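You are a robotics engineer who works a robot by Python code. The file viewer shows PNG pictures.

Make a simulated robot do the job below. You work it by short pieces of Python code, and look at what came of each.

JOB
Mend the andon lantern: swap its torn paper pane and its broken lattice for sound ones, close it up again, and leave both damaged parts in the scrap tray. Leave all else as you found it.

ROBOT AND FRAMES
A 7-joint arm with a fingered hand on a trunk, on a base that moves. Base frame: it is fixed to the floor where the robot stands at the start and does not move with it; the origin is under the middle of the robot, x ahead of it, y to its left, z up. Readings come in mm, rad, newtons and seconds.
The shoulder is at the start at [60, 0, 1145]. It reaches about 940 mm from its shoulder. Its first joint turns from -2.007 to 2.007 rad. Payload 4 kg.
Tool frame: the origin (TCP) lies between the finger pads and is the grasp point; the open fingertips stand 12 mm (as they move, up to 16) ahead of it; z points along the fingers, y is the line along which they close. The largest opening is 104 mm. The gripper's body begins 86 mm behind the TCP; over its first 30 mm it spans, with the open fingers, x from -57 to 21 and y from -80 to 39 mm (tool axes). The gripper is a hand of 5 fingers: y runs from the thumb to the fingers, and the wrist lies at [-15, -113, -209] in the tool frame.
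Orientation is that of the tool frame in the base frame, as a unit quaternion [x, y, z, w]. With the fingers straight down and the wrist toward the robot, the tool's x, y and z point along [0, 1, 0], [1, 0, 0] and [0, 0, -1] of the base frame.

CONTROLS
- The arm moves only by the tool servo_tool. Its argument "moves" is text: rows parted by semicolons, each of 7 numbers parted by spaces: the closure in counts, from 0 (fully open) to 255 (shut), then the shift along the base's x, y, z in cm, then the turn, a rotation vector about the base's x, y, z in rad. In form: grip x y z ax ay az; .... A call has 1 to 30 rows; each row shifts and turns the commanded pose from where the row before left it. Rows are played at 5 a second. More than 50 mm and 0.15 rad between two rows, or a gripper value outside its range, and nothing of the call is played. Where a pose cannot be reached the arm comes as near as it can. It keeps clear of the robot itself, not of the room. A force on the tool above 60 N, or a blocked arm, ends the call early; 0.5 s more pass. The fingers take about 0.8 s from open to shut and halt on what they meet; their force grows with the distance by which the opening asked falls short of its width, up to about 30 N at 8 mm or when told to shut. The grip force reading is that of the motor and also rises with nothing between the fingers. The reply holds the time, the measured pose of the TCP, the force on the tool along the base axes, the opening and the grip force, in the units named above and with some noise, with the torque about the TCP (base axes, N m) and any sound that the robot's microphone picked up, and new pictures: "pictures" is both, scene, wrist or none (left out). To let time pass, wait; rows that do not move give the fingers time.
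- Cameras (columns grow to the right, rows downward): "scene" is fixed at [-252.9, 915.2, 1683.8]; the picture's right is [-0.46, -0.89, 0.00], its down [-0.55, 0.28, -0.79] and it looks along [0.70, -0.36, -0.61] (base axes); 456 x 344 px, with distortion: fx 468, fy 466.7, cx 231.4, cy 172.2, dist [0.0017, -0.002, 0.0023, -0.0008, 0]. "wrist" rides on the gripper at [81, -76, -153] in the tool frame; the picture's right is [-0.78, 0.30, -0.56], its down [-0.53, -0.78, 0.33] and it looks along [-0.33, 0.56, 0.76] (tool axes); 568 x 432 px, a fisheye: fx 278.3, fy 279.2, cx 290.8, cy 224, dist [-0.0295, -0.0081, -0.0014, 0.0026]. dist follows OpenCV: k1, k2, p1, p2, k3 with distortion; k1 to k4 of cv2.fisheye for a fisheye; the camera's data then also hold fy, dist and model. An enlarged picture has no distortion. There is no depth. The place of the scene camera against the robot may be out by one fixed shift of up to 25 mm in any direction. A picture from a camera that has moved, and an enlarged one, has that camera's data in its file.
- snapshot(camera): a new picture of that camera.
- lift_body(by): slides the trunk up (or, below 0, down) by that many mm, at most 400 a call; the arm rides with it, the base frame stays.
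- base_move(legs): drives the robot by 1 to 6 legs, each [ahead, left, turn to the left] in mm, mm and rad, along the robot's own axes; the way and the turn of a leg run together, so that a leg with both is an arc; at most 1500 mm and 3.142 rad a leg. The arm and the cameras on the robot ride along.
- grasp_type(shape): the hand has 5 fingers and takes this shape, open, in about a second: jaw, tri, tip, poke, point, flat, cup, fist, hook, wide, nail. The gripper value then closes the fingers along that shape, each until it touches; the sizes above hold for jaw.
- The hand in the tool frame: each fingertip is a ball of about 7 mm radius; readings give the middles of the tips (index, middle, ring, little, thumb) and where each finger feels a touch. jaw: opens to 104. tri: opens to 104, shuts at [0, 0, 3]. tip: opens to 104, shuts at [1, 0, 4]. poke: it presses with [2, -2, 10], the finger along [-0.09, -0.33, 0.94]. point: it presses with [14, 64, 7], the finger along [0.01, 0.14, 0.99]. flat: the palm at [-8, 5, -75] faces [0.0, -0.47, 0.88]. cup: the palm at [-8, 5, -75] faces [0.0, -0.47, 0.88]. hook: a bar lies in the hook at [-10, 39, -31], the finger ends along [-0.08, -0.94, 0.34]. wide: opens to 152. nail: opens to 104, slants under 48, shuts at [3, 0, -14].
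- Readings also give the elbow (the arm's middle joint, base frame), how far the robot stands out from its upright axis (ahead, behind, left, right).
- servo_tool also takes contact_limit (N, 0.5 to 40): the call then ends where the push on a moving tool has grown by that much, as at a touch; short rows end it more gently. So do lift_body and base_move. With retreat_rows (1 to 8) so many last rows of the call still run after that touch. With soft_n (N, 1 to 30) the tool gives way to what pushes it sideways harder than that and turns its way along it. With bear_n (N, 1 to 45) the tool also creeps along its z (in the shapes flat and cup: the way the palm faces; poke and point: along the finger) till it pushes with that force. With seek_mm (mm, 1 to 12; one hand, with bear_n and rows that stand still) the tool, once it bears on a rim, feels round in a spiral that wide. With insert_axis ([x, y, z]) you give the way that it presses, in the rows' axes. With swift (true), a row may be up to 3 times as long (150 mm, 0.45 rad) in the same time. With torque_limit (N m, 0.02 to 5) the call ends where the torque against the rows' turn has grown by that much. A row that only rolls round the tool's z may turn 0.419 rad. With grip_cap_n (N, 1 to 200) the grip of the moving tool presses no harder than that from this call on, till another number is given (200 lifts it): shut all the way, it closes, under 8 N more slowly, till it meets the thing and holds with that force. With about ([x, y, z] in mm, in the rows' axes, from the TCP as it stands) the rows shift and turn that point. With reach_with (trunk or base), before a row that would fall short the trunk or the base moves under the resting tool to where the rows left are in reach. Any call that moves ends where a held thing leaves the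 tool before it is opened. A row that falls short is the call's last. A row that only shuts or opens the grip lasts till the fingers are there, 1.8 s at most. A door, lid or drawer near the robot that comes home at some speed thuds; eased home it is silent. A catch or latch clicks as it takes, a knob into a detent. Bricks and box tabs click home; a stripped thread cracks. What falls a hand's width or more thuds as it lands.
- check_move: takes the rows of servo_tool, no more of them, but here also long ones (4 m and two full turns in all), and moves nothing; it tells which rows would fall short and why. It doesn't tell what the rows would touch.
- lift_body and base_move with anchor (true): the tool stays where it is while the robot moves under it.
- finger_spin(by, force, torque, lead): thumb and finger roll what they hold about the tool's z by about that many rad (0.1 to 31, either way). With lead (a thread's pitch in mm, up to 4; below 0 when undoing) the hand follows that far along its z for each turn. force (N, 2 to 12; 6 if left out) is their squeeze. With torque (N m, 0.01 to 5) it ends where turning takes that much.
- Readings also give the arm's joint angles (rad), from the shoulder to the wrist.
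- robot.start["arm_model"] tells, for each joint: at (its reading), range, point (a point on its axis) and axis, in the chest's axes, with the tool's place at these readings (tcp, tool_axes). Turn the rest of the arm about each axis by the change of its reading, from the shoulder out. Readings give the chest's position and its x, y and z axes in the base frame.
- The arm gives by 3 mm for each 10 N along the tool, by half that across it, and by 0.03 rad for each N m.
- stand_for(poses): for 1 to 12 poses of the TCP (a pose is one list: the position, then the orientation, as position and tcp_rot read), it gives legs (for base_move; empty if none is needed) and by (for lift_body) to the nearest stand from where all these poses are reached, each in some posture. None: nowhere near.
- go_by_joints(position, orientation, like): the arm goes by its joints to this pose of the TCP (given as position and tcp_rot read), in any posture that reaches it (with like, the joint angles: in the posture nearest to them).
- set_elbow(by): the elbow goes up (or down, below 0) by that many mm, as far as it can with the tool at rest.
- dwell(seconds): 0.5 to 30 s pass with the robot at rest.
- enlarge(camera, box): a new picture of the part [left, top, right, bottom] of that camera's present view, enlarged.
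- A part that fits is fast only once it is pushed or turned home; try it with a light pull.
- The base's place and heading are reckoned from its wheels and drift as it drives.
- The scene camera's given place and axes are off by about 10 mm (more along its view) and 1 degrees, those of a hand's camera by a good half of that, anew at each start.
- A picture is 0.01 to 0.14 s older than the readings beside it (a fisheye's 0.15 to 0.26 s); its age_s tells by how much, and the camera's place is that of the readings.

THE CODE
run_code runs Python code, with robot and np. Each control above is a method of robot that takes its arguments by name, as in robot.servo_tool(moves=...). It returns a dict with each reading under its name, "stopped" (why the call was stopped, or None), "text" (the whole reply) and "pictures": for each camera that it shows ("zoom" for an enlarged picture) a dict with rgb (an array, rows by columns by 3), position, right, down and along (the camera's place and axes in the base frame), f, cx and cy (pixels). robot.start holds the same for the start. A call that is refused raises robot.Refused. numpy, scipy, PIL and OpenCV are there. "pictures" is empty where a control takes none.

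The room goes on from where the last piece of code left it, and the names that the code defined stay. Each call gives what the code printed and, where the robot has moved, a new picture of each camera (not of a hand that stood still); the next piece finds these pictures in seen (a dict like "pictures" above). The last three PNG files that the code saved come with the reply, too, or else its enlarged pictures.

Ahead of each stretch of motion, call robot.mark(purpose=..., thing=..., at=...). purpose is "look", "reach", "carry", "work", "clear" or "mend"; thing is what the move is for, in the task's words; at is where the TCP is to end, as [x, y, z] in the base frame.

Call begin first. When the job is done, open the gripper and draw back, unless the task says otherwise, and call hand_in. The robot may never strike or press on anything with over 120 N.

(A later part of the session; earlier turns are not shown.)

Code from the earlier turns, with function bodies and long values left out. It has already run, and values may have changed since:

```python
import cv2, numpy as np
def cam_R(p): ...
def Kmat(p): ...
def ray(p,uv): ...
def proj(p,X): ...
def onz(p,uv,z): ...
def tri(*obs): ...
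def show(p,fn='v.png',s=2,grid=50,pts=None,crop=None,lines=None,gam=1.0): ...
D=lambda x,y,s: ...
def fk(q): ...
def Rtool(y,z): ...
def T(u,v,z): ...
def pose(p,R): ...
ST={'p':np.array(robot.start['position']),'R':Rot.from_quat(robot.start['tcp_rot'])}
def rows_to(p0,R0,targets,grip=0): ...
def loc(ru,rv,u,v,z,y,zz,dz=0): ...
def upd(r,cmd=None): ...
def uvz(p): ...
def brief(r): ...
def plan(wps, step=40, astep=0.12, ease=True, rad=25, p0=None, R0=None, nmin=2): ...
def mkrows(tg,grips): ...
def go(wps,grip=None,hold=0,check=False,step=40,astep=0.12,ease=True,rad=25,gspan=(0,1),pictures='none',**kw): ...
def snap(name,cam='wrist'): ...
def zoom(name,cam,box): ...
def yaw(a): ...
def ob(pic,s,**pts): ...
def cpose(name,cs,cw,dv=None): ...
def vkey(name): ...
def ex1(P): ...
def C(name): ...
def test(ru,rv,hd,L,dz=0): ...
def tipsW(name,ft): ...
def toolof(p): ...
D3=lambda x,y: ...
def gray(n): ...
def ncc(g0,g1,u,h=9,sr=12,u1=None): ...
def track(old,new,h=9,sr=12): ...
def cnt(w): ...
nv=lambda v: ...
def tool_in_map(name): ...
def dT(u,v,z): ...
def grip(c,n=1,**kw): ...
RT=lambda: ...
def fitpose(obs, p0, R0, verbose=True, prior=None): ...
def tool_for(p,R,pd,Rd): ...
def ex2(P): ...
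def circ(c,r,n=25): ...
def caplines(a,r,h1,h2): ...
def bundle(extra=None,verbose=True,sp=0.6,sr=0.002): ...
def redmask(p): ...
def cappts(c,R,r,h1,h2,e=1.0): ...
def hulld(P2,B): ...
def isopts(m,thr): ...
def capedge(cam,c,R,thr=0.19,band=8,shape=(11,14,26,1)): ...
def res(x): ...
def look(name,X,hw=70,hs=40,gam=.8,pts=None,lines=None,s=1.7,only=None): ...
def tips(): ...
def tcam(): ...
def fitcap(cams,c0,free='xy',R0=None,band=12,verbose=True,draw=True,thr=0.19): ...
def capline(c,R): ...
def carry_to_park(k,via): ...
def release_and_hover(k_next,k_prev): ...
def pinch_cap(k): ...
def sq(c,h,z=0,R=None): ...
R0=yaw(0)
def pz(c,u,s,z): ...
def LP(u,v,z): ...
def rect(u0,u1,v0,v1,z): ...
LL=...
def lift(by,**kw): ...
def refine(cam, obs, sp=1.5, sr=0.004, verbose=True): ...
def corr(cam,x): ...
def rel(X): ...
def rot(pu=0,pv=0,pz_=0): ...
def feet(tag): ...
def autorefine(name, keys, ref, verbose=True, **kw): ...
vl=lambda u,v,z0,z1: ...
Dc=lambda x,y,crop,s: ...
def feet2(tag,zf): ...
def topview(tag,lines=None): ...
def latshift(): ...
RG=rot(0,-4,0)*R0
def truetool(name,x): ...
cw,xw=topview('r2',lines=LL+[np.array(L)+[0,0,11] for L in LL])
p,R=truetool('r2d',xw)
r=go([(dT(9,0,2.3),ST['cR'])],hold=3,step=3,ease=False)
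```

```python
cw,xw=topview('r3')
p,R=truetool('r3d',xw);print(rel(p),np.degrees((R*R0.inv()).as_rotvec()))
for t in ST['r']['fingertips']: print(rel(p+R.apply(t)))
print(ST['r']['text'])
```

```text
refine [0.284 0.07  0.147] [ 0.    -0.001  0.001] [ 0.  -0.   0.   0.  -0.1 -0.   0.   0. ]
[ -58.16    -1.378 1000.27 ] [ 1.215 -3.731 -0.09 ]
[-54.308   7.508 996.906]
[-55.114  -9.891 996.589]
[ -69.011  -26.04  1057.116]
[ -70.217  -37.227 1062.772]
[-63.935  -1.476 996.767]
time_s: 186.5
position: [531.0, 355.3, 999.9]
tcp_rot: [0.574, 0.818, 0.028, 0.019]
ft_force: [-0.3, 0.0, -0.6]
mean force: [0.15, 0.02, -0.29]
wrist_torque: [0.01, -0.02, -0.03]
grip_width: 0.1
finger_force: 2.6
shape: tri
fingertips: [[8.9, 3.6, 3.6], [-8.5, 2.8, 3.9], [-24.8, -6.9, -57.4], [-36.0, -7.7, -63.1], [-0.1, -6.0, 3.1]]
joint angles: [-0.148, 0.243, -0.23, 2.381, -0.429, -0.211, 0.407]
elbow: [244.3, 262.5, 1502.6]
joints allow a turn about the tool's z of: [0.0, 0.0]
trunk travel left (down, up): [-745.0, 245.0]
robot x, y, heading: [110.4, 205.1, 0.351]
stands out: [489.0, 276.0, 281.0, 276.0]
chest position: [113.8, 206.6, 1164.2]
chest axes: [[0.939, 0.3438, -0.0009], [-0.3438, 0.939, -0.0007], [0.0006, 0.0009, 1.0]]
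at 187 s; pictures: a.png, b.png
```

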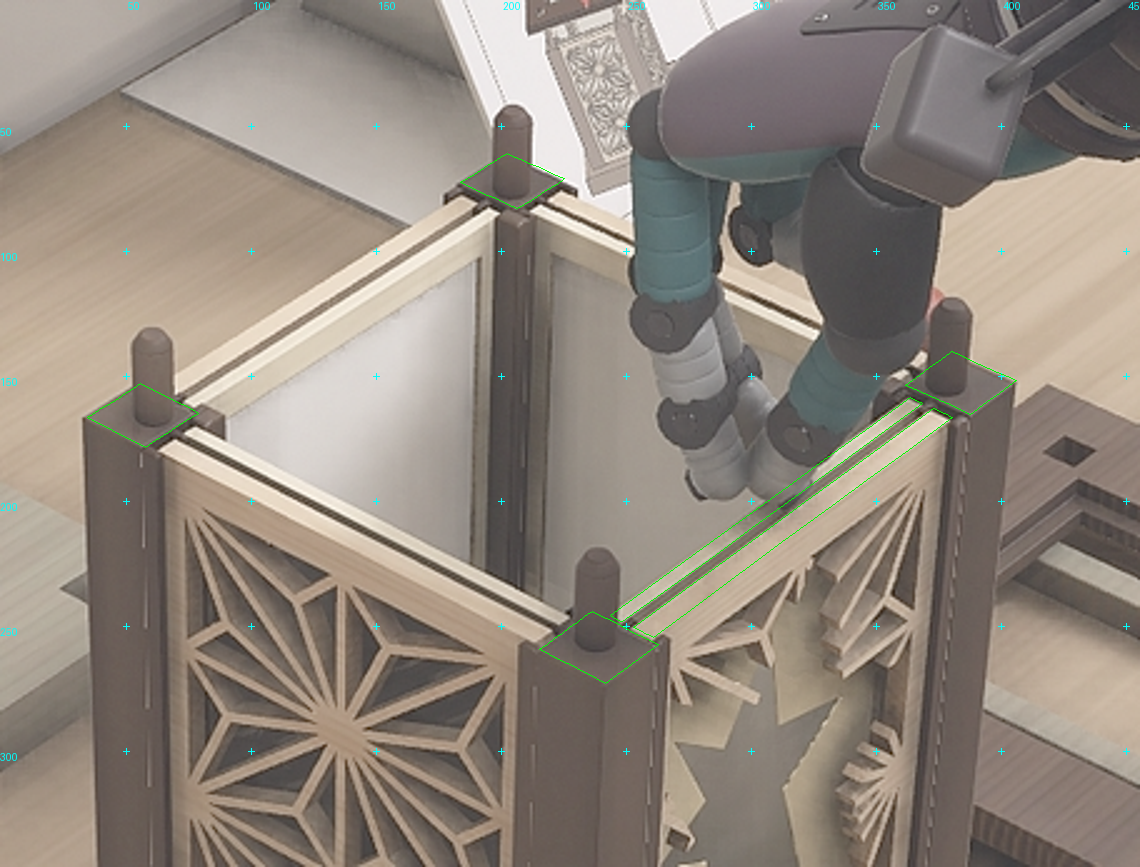

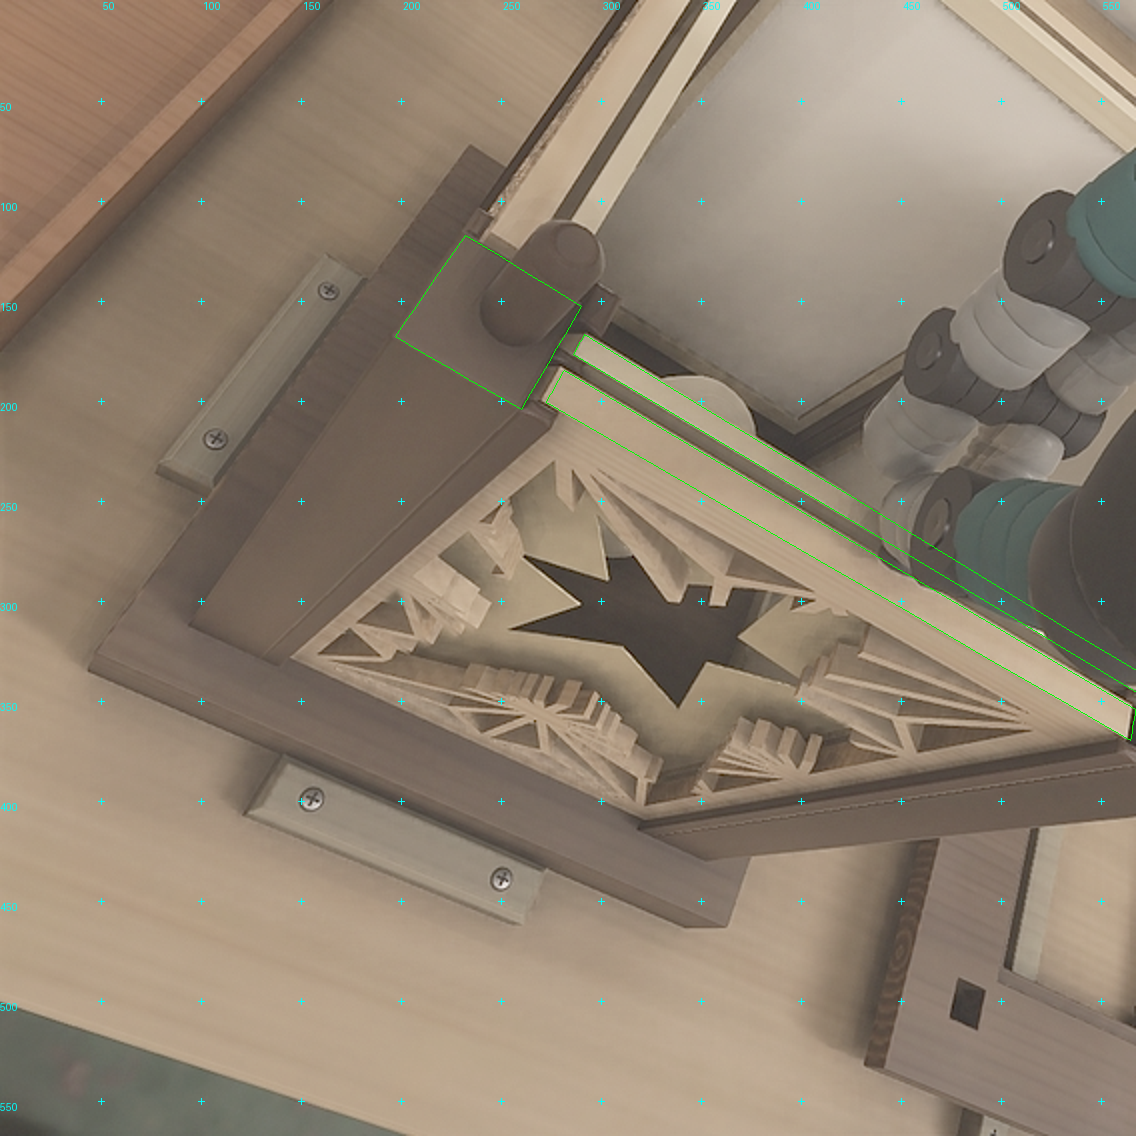

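```python
cs2,cw2=feet2('r3f',786.3)
```

```text
refine [ 0.359  0.114 -0.028] [ 0.    -0.001  0.001] [-0.  -0.1  0.1  0.  -0.1 -0.   0.   0.1]
at 187 s; pictures: a.png, b.png, c.png
```

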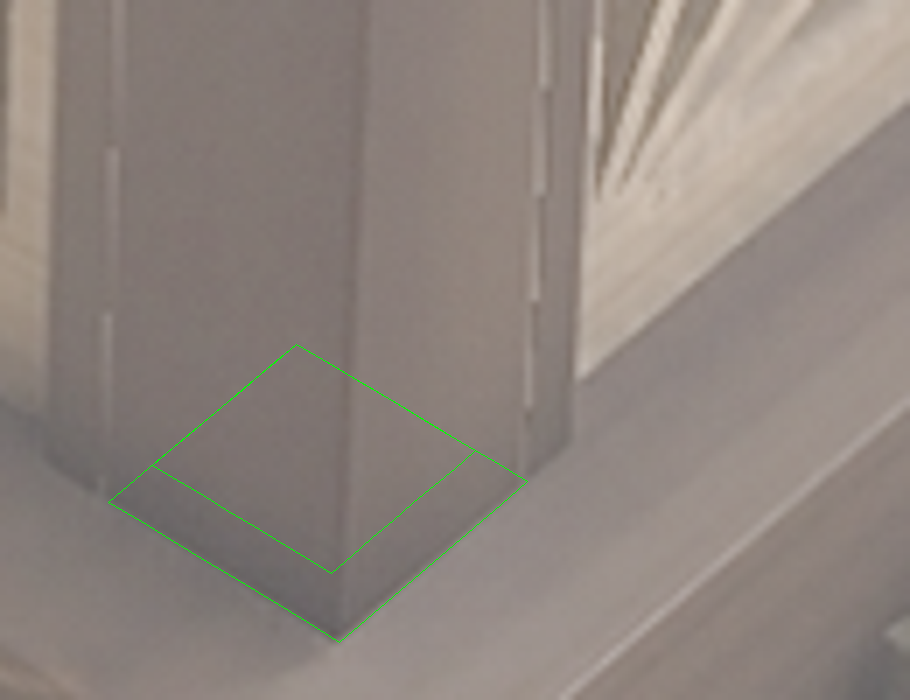

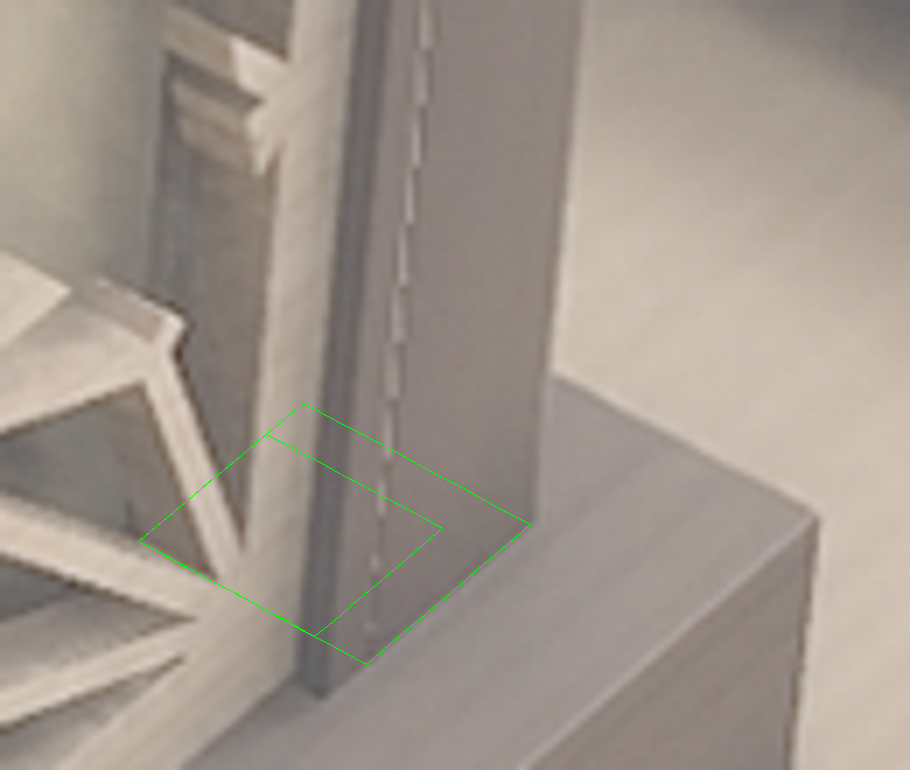

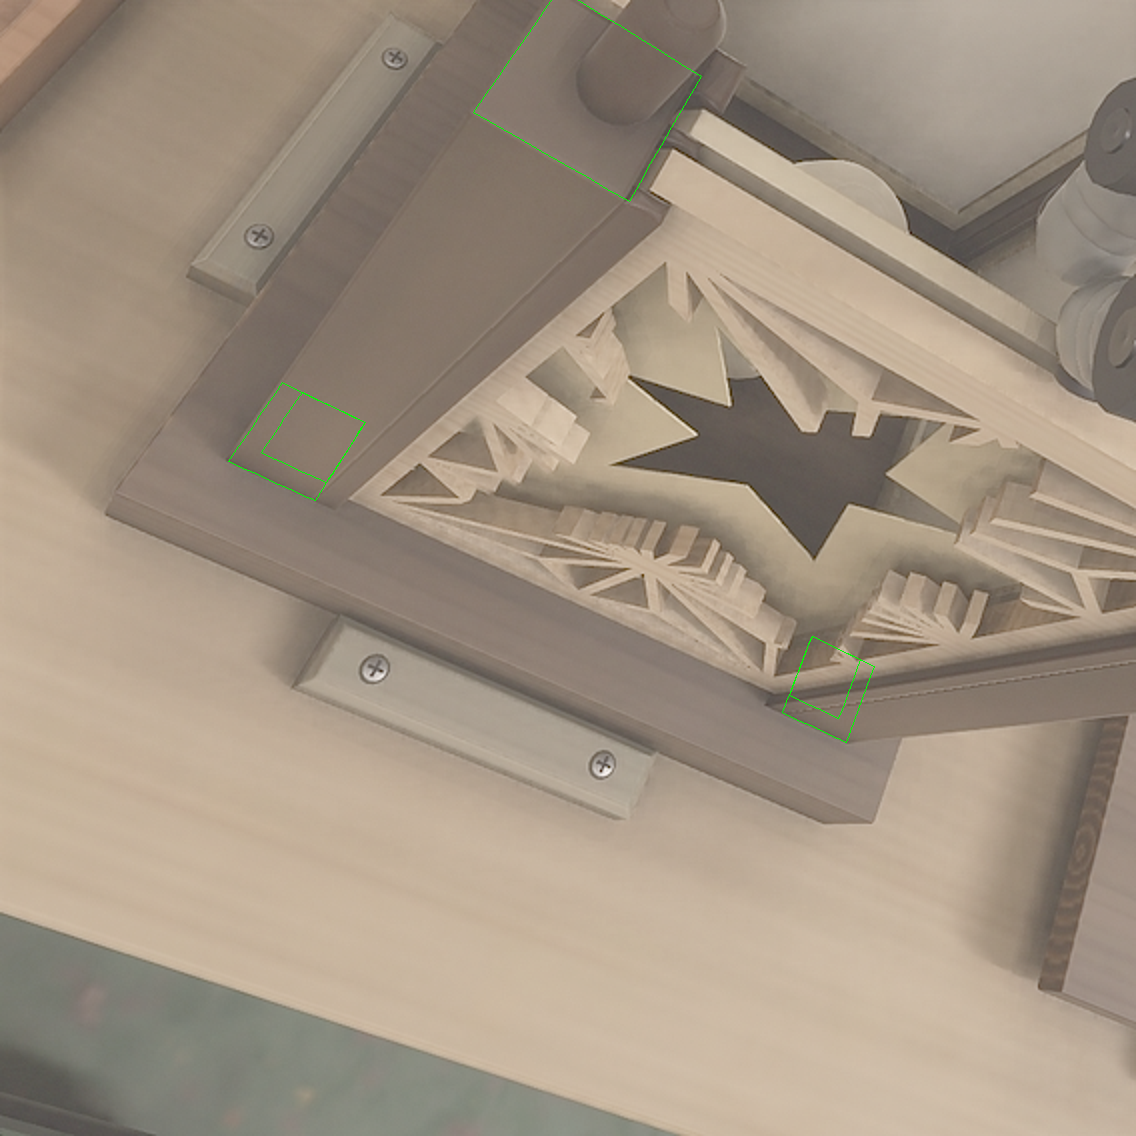

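```python
robot.mark(purpose="mend",thing="broken lattice",at=list(T(612.6,153.3,985.0)))
r=go([(T(612.0,153.3,1001),RG)],grip=cnt(19),hold=1,step=4,ease=False)
r=go([(T(612.0,153.3,985.0),RG)],hold=2,step=6,ease=False,contact_limit=3)
cw,xw=topview('r4')
p,R=truetool('r4d',xw);print(rel(p),np.degrees((R*R0.inv()).as_rotvec()))
for t in ST['r']['fingertips']: print(rel(p+R.apply(t)))
```

```text
t 187.7 stop None uvz [ 610.425  151.978 1000.8  ] err [-1.575 -1.322 -0.2  ] [ 0.002  0.001 -0.002] F [-0.086  0.35  -1.1  ] Tq [0.01  0.028 0.02 ] w 20.4 ff 0.0 q [-0.159, 0.22, -0.243, 2.412, -0.419, -0.218, 0.391] chest [113.7, 206.6, 1164.2]
{"joints allow a turn about the tool's z of": [0.0, 0.0]}
t 188.8 stop None uvz [611.951 153.553 985.6  ] err [-0.049  0.253  0.6  ] [ 0.     0.002 -0.001] F [ 0.238  0.658 -0.9  ] Tq [-0.012  0.026  0.01 ] w 20.8 ff 0.1 q [-0.18, 0.283, -0.267, 2.416, -0.379, -0.284, 0.36] chest [113.8, 206.6, 1164.2]
{'mean force': [0.02, -0.54, -0.54], "joints allow a turn about the tool's z of": [4.014, -5.934]}
refine [-0.748 -0.271  1.681] [-0.001 -0.     0.001] [-0.1  0.1  0.2  0.1  0.  -0.1 -0.1 -0.1]
[-67.981  -1.705 986.054] [ 1.184 -3.741 -0.093]
[-51.895   7.158 982.621]
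[-50.843  -9.839 984.444]
[ -78.435  -27.143 1040.037]
[ -80.543  -38.42  1047.141]
[-86.005  -1.187 981.409]
at 189 s; pictures: scene, wrist, a.png, b.png
```

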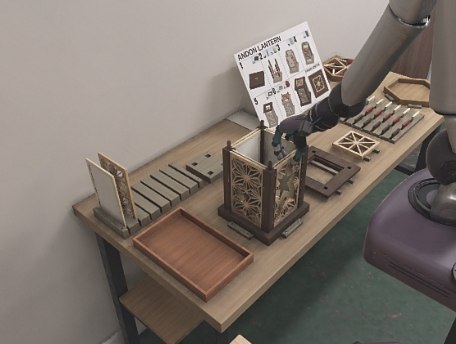

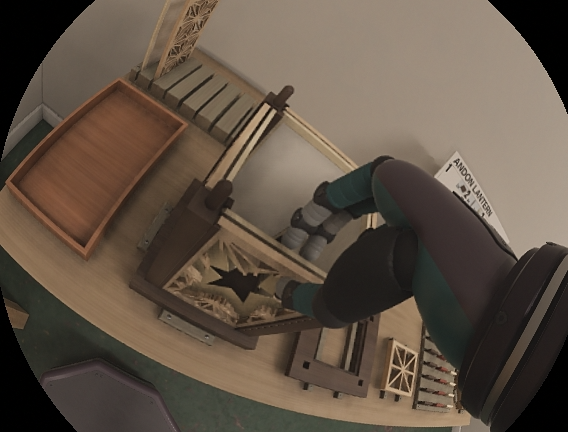

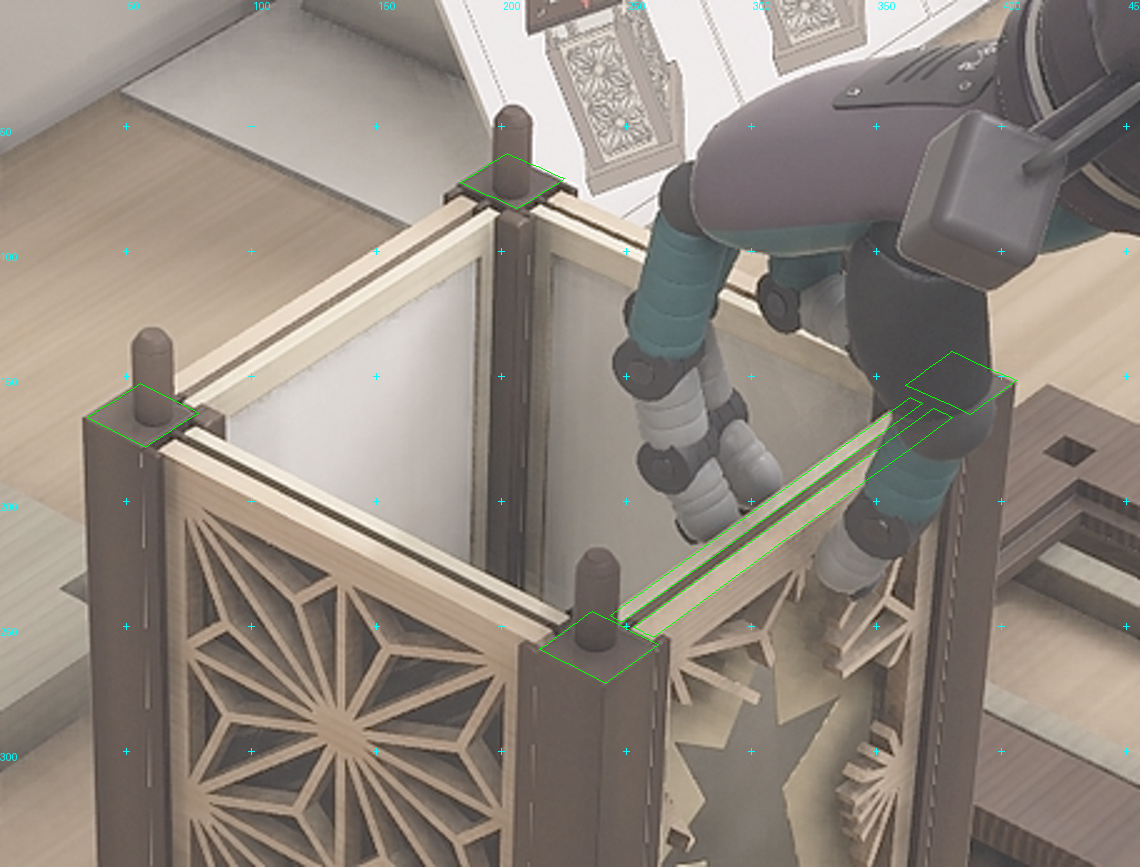

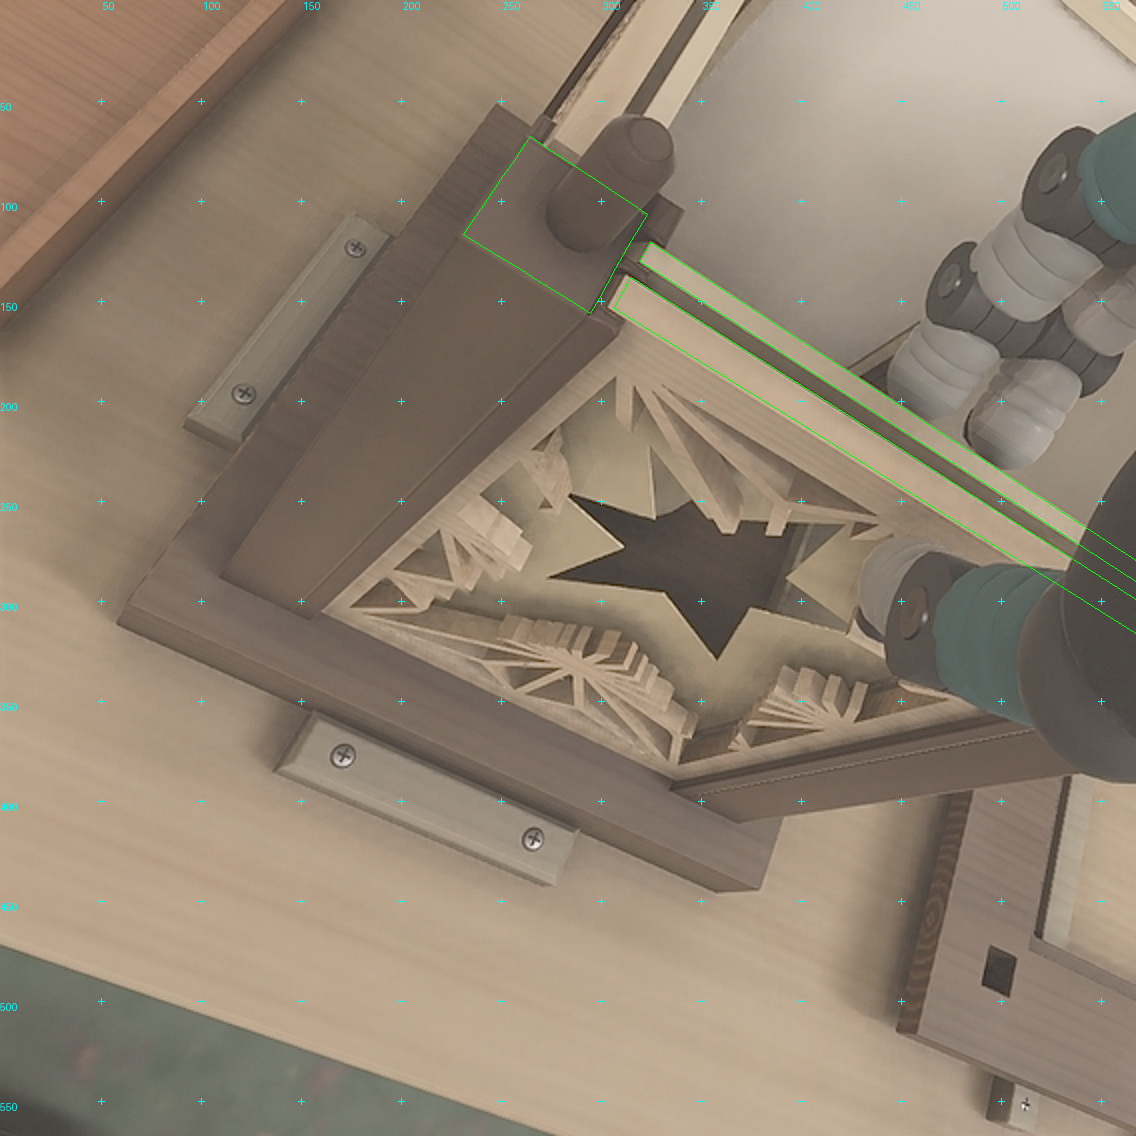

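```python
robot.mark(purpose="work",thing="broken lattice",at=list(T(612.3,153.3,996.3)))
r=go([(T(612.3,153.3,983.8),RG)],hold=1,step=6,ease=False)
r=grip(255,2,grip_cap_n=6)
cw,xw=topview('r5')
p,R=truetool('r5d',xw);print(rel(p),np.degrees((R*R0.inv()).as_rotvec()))
for t in ST['r']['fingertips']: print(rel(p+R.apply(t)))
r=go([(T(612.3,153.3,996.3),RG)],hold=3,step=4,ease=False)
print(r['fingertips'])
cw,xw=topview('r6',lines=[np.array(L)+[0,0,11] for L in LL])
p,R=truetool('r6d',xw);print(rel(p),np.degrees((R*R0.inv()).as_rotvec()))
for t in ST['r']['fingertips']: print(rel(p+R.apply(t)))
```

```text
t 189.6 stop None uvz [612.367 154.998 984.2  ] err [0.067 1.698 0.4  ] [ 0.     0.002 -0.002] F [-0.771  0.81   0.   ] Tq [-0.047  0.017  0.   ] w 20.8 ff 0.1 q [-0.185, 0.29, -0.269, 2.414, -0.37, -0.29, 0.358] chest [113.8, 206.6, 1164.2]
{"joints allow a turn about the tool's z of": [4.014, -5.934]}
t 194.9 stop None uvz [612.401 155.092 984.1  ] err [0.101 1.792 0.3  ] [ 0.     0.002 -0.002] F [-0.82   0.084  0.6  ] Tq [-0.038  0.014  0.   ] w 8.3 ff 5.5 q [-0.187, 0.291, -0.271, 2.414, -0.368, -0.29, 0.356] chest [113.8, 206.6, 1164.2]
{'mean force': [-0.24, 0.27, -0.15], 'touch': [[8.9, 5.2, 2.6], [-7.9, 5.5, 3.7], None, None, [-0.8, -6.9, 3.0]], "joints allow a turn about the tool's z of": [4.014, -5.934]}
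[[8.4, 9.3, 3.8], [-7.7, 10.1, 4.2], [-24.3, -4.1, -65.7], [-36.7, -5.0, -69.3], [0.5, -12.6, 2.7]]
refine [ 0.987 -0.703 -0.579] [-0.001 -0.002  0.001] [ 0.1 -0.1 -0.  -0.1 -0.1  0.   0.   0.1]
[-66.929  -0.725 983.785] [ 1.14  -3.774 -0.084]
[-57.376   7.649 980.602]
[-56.576  -8.454 980.316]
[ -75.568  -24.775 1049.136]
[ -76.733  -37.161 1052.71 ]
[-79.313  -0.218 980.224]
t 199.0 stop None uvz [611.619 152.929 995.5  ] err [-0.681 -0.371 -0.8  ] [ 0.002  0.001 -0.002] F [ 0.674  0.394 -1.9  ] Tq [-0.035 -0.009  0.05 ] w 8.2 ff 5.8 q [-0.166, 0.241, -0.25, 2.41, -0.401, -0.237, 0.379] chest [113.8, 206.6, 1164.2]
{'mean force': [-0.11, 0.04, -1.25], 'touch': [[9.6, 5.3, 3.5], [-8.8, 5.4, 4.4], None, None, [0.0, -6.7, 3.1]], "joints allow a turn about the tool's z of": [0.0, 0.0]}
[[8.4, 9.3, 3.8], [-9.4, 9.6, 4.7], [-24.3, -4.1, -65.7], [-36.7, -5.0, -69.3], [0.5, -12.6, 2.7]]
refine [ 0.286 -0.933  0.335] [-0.002 -0.002  0.   ] [ 0.  -0.1  0.1  0.1 -0.  -0.  -0.   0. ]
[-67.262  -1.198 995.754] [ 1.162 -3.754 -0.12 ]
[-57.705   7.171 992.573]
[-57.384 -10.632 991.751]
[ -75.903  -25.276 1061.094]
[ -77.075  -37.663 1064.663]
[-79.646  -0.682 992.196]
at 201 s; pictures: scene, wrist, a.png, b.png
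```

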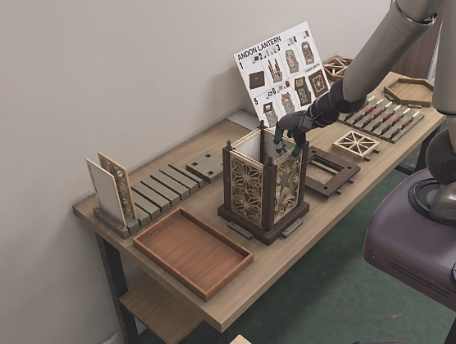

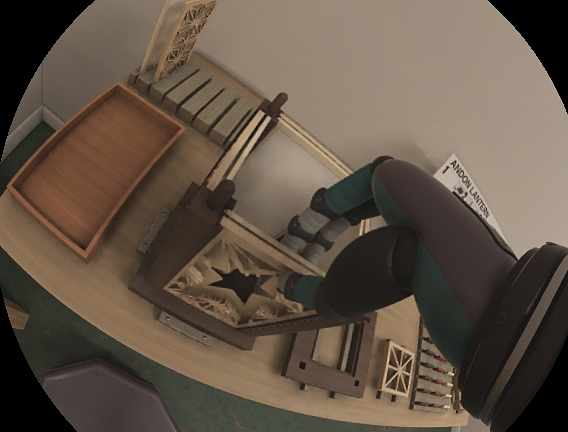

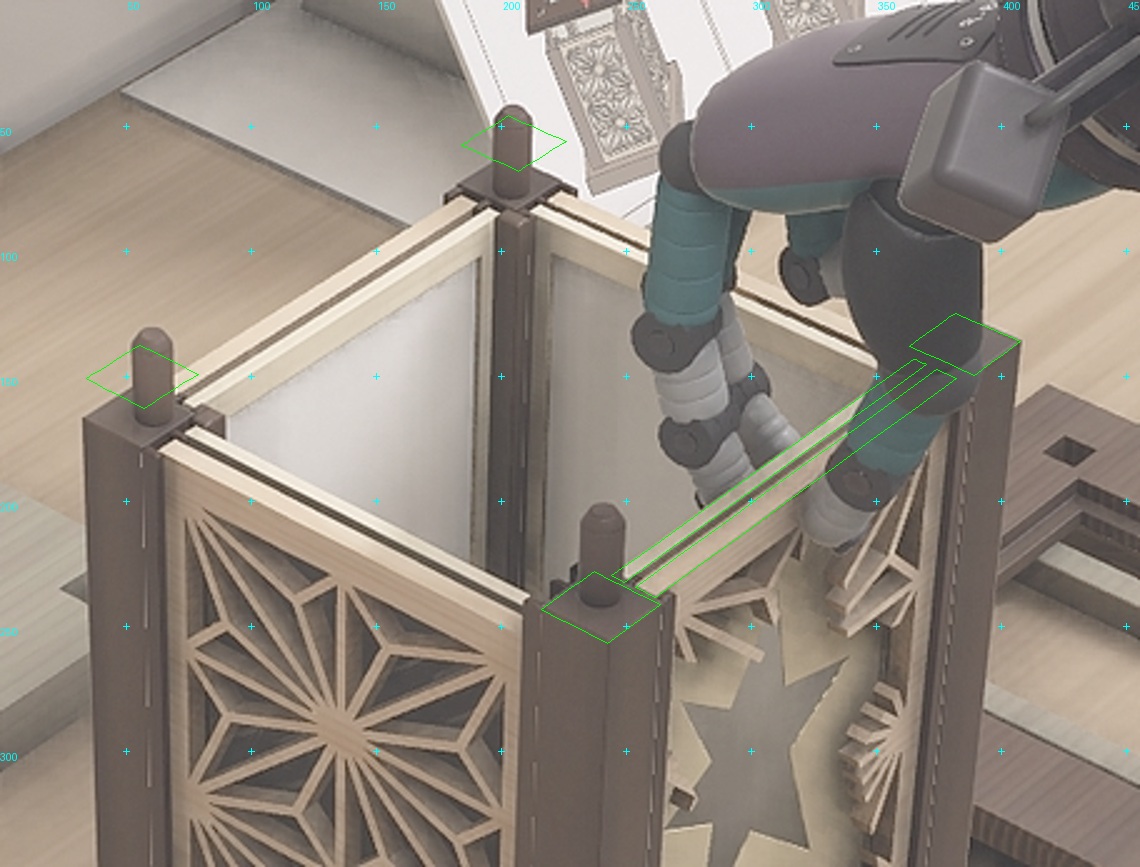

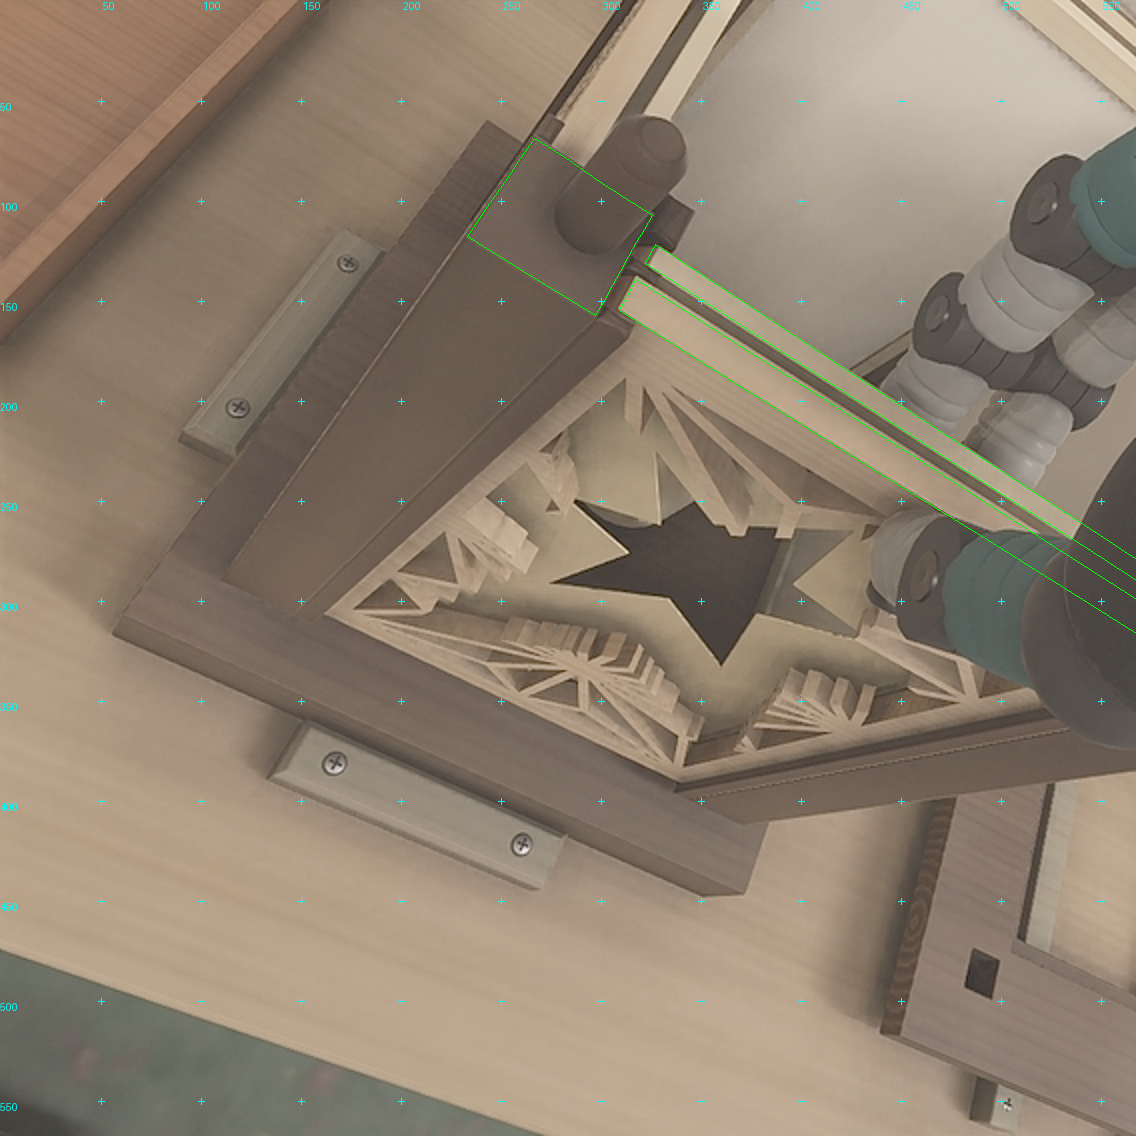

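```python
robot.mark(purpose="work",thing="broken lattice",at=list(T(623,153.3,996.3)))
r=go([(T(621.0,153.3,996.0),RG)],hold=3,step=3,ease=False)
print(r['fingertips'])
```

```text
t 202.3 stop None uvz [619.512 153.587 996.2  ] err [-1.488  0.287  0.2  ] [ 0.002  0.001 -0.002] F [-0.444 -0.052 -1.8  ] Tq [ 0.    0.   -0.02] w 8.4 ff 6.1 q [-0.161, 0.257, -0.239, 2.388, -0.405, -0.229, 0.387] chest [113.8, 206.6, 1164.2]
{'mean force': [-0.54, -0.25, -1.43], 'touch': [[9.3, 4.3, 3.1], [-9.4, 4.9, 2.5], None, None, [0.1, -7.0, 2.7]], "joints allow a turn about the tool's z of": [0.0, 0.0]}
[[8.4, 9.3, 3.8], [-9.4, 9.6, 4.7], [-24.3, -4.1, -65.7], [-36.7, -5.0, -69.3], [0.5, -12.6, 2.7]]
at 203 s; pictures: scene, wrist
```

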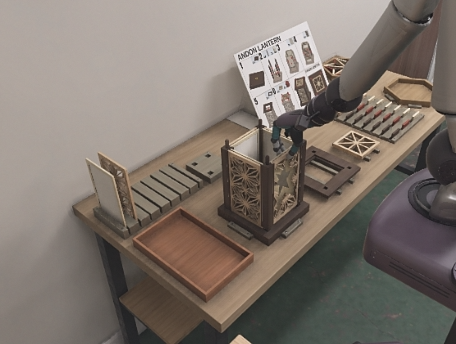

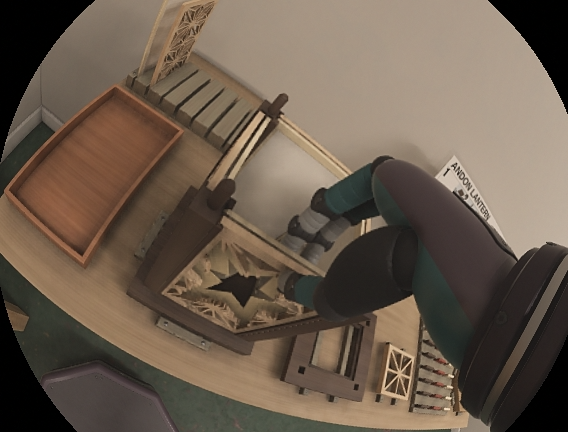

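```python
for i in range(4):
    r=go([(dT(2.0,0,0),RG)],hold=3,step=3,ease=False)
    print(r['fingertips'])
    if uvz(r['mean force'])[0]<-2.3 or r['stopped']: break
cw,xw=topview('r7',lines=[np.array(L)+[0,0,11] for L in LL])
p,R=truetool('r7d',xw);print(rel(p),np.degrees((R*R0.inv()).as_rotvec()))
for t in ST['r']['fingertips']: print(rel(p+R.apply(t)))
```

```text
t 205.6 stop None uvz [622.237 153.772 998.2  ] err [-0.763  0.472  2.2  ] [ 0.002  0.001 -0.002] F [-0.564  0.204 -1.2  ] Tq [0.007 0.019 0.01 ] w 8.4 ff 5.7 q [-0.152, 0.26, -0.232, 2.381, -0.414, -0.225, 0.393] chest [113.8, 206.6, 1164.2]
{'mean force': [-0.52, -0.08, -1.54], 'touch': [[9.0, 4.3, 3.3], [-8.4, 4.8, 2.8], None, None, [-0.2, -6.7, 2.4]], "joints allow a turn about the tool's z of": [0.0, 0.0]}
[[8.4, 9.3, 3.8], [-7.7, 10.0, 4.7], [-24.3, -4.1, -65.7], [-36.7, -5.0, -69.3], [0.5, -12.6, 2.7]]
t 206.9 stop None uvz [623.423 154.407 996.4  ] err [-1.577  1.107  0.4  ] [ 0.002  0.001 -0.002] F [-0.23  -0.342 -0.8  ] Tq [0.023 0.034 0.01 ] w 8.0 ff 6.4 q [-0.148, 0.264, -0.227, 2.372, -0.417, -0.222, 0.398] chest [113.7, 206.6, 1164.2]
{'mean force': [-1.22, -0.11, -1.46], 'touch': [[8.3, 4.6, 3.0], [-7.1, 5.3, 2.6], None, None, [0.2, -7.2, 4.1]], "joints allow a turn about the tool's z of": [0.0, 0.0]}
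[[8.4, 9.3, 3.8], [-7.7, 10.0, 4.7], [-24.3, -4.1, -65.7], [-36.7, -5.0, -69.3], [0.5, -12.6, 2.7]]
t 208.2 stop None uvz [624.596 153.239 997.2  ] err [-2.404 -0.061  1.2  ] [ 0.002  0.001 -0.002] F [-1.651  1.022 -1.4  ] Tq [-0.015  0.048  0.01 ] w 7.9 ff 6.2 q [-0.145, 0.265, -0.225, 2.368, -0.421, -0.22, 0.4] chest [113.6, 206.5, 1164.2]
{'mean force': [-2.14, -0.08, -1.01], 'touch': [[8.7, 4.2, 2.7], [-7.6, 4.0, 2.5], None, None, [-0.2, -7.7, 5.0]], "joints allow a turn about the tool's z of": [0.0, 0.0]}
[[8.4, 9.3, 3.8], [-7.7, 10.0, 4.7], [-24.3, -4.1, -65.7], [-36.7, -5.0, -69.3], [0.5, -12.6, 2.7]]
t 209.5 stop None uvz [626.689 153.44  996.1  ] err [-2.311  0.14   0.1  ] [ 0.002  0.001 -0.002] F [-2.777  0.259 -0.8  ] Tq [-0.006  0.013  0.01 ] w 8.4 ff 5.9 q [-0.148, 0.274, -0.227, 2.363, -0.415, -0.222, 0.4] chest [113.4, 206.5, 1164.2]
{'mean force': [-2.39, -1.4, -0.7], 'touch': [[8.0, 3.7, 3.2], [-7.9, 4.4, 3.2], None, None, [0.5, -8.4, 4.2]], "joints allow a turn about the tool's z of": [0.0, -5.934]}
[[7.4, 8.9, 3.5], [-8.0, 9.7, 3.1], [-24.3, -4.1, -65.7], [-36.7, -5.0, -69.3], [0.7, -14.3, 3.7]]
refine [ 0.79  -0.408  0.047] [-0.001 -0.002  0.002] [-0.   0.   0.1 -0.1 -0.1  0.   0.1 -0. ]
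[-51.854  -0.566 995.355] [ 1.158 -3.694 -0.079]
[-42.727   6.812 992.442]
[-41.978  -8.588 992.939]
[ -60.411  -24.669 1060.697]
[ -61.57   -37.057 1064.263]
[-65.87    0.141 990.696]
at 211 s; pictures: scene, wrist, a.png, b.png
```

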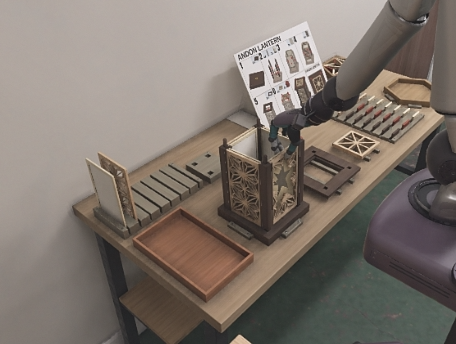

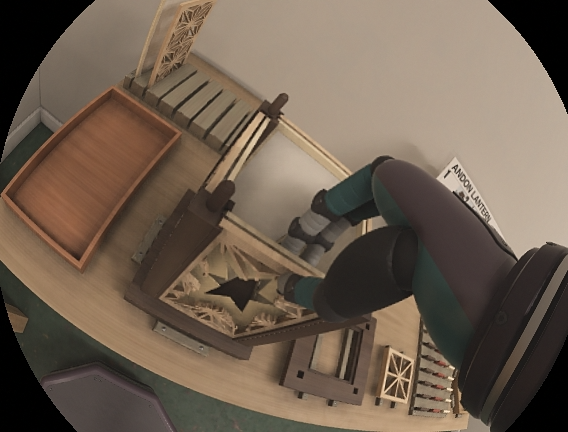

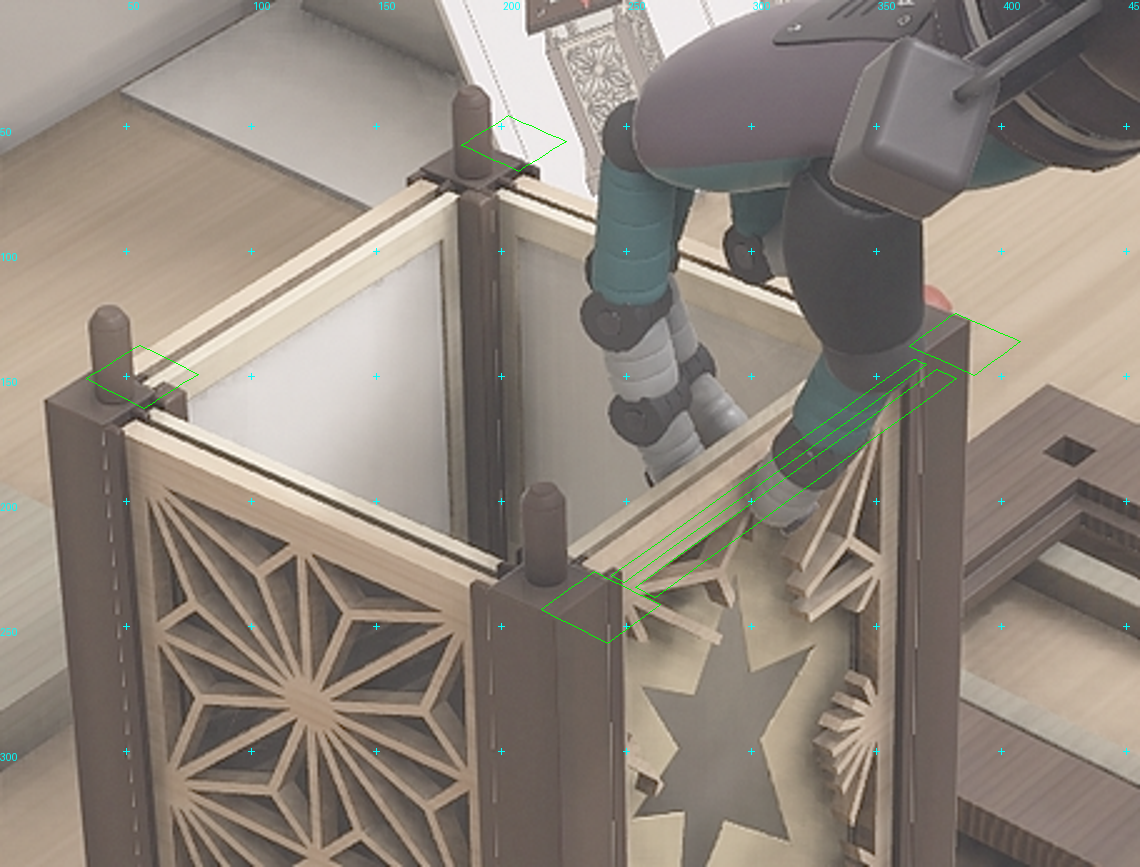

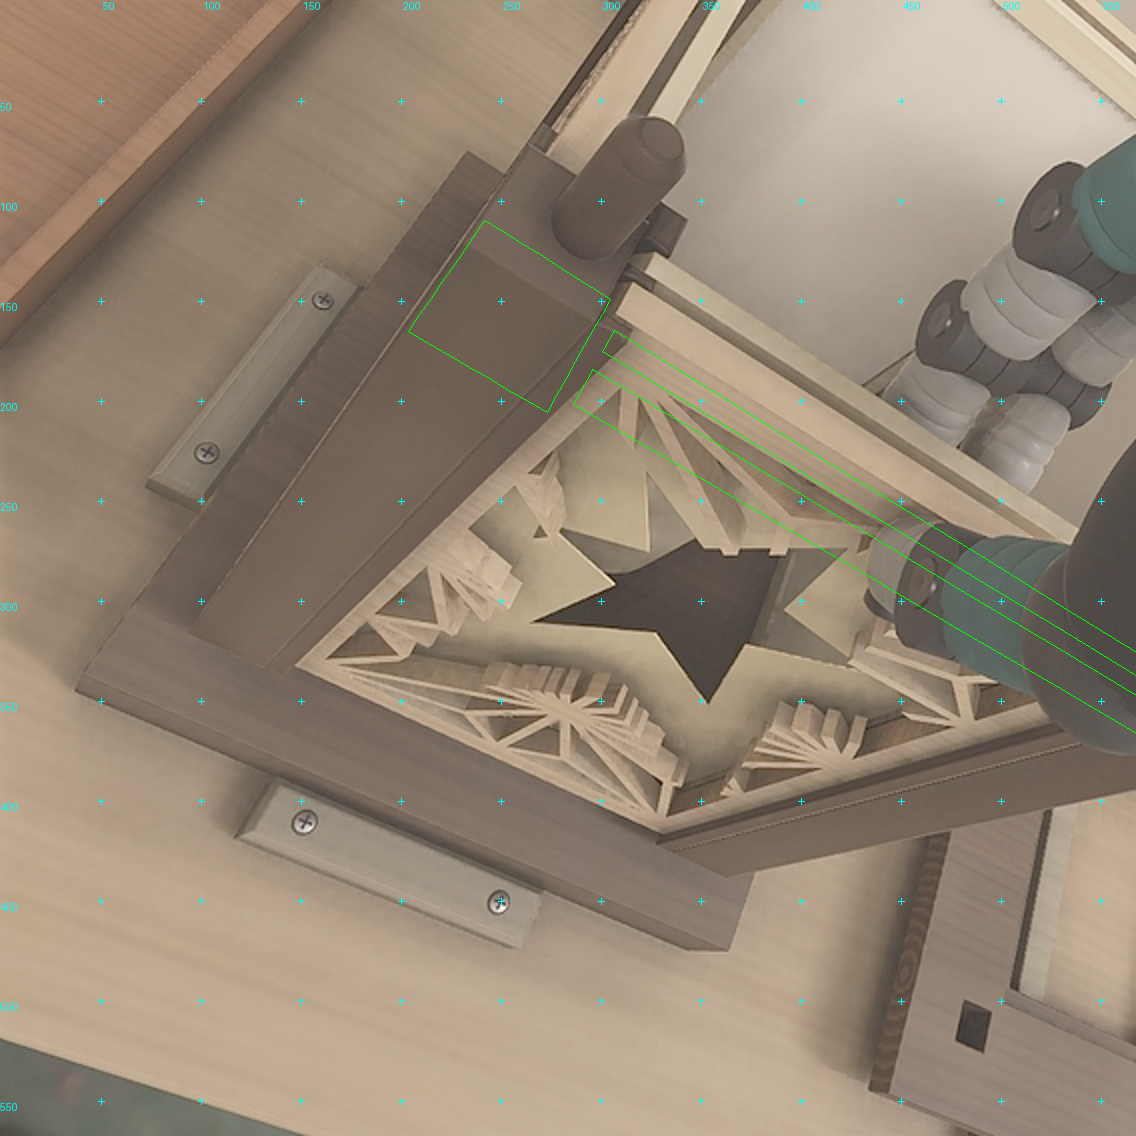

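```python
robot.mark(purpose="work",thing="broken lattice",at=list(dT(3.5,0,0.5)))
tg=[(dT(1.4,0,0.2),RG),(dT(2.6,0,0.4),RG),(dT(3.6,0,0.5),RG)];tg+=[tg[-1]]*3
gs=[cnt(6),cnt(9.5),cnt(13)]+[cnt(13)]*3
r=robot.servo_tool(moves=mkrows(tg,gs),pictures='none');ST['grip']=gs[-1];upd(r,tg[-1]);brief(r);print(r['fingertips'])
cw,xw=topview('r8',lines=[])
p,R=truetool('r8d',xw);print(rel(p),np.degrees((R*R0.inv()).as_rotvec()))
for t in ST['r']['fingertips']: print(rel(p+R.apply(t)))
```

```text
t 213.3 stop None uvz [629.124 153.411 995.6  ] err [-3.476  0.111 -0.9  ] [ 0.002  0.001 -0.002] F [-3.459 -0.452 -0.9  ] Tq [ 0.017  0.047 -0.01 ] w 13.4 ff 0.1 q [-0.136, 0.272, -0.215, 2.353, -0.428, -0.211, 0.41] chest [113.3, 206.4, 1164.2]
{'mean force': [-2.57, -0.77, -0.44], 'touch': [None, None, None, None, [-0.7, -11.8, 4.0]], "joints allow a turn about the tool's z of": [0.0, 0.0]}
[[9.0, 12.0, 3.7], [-8.7, 12.0, 3.0], [-24.3, -4.1, -65.7], [-36.7, -5.0, -69.3], [-0.4, -16.8, 3.6]]
refine [ 0.    -0.396 -0.244] [-0.001 -0.    -0.   ] [ 0. -0. -0.  0. -0.  0.  0.  0.]
[-49.061  -1.493 996.921] [ 1.198 -3.699 -0.11 ]
[-36.82    7.476 994.023]
[-36.902 -10.222 994.761]
[ -57.652  -25.632 1062.246]
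[ -58.819  -38.022 1065.804]
[-65.579  -1.871 992.192]
at 213 s; pictures: scene, wrist, a.png, b.png
```

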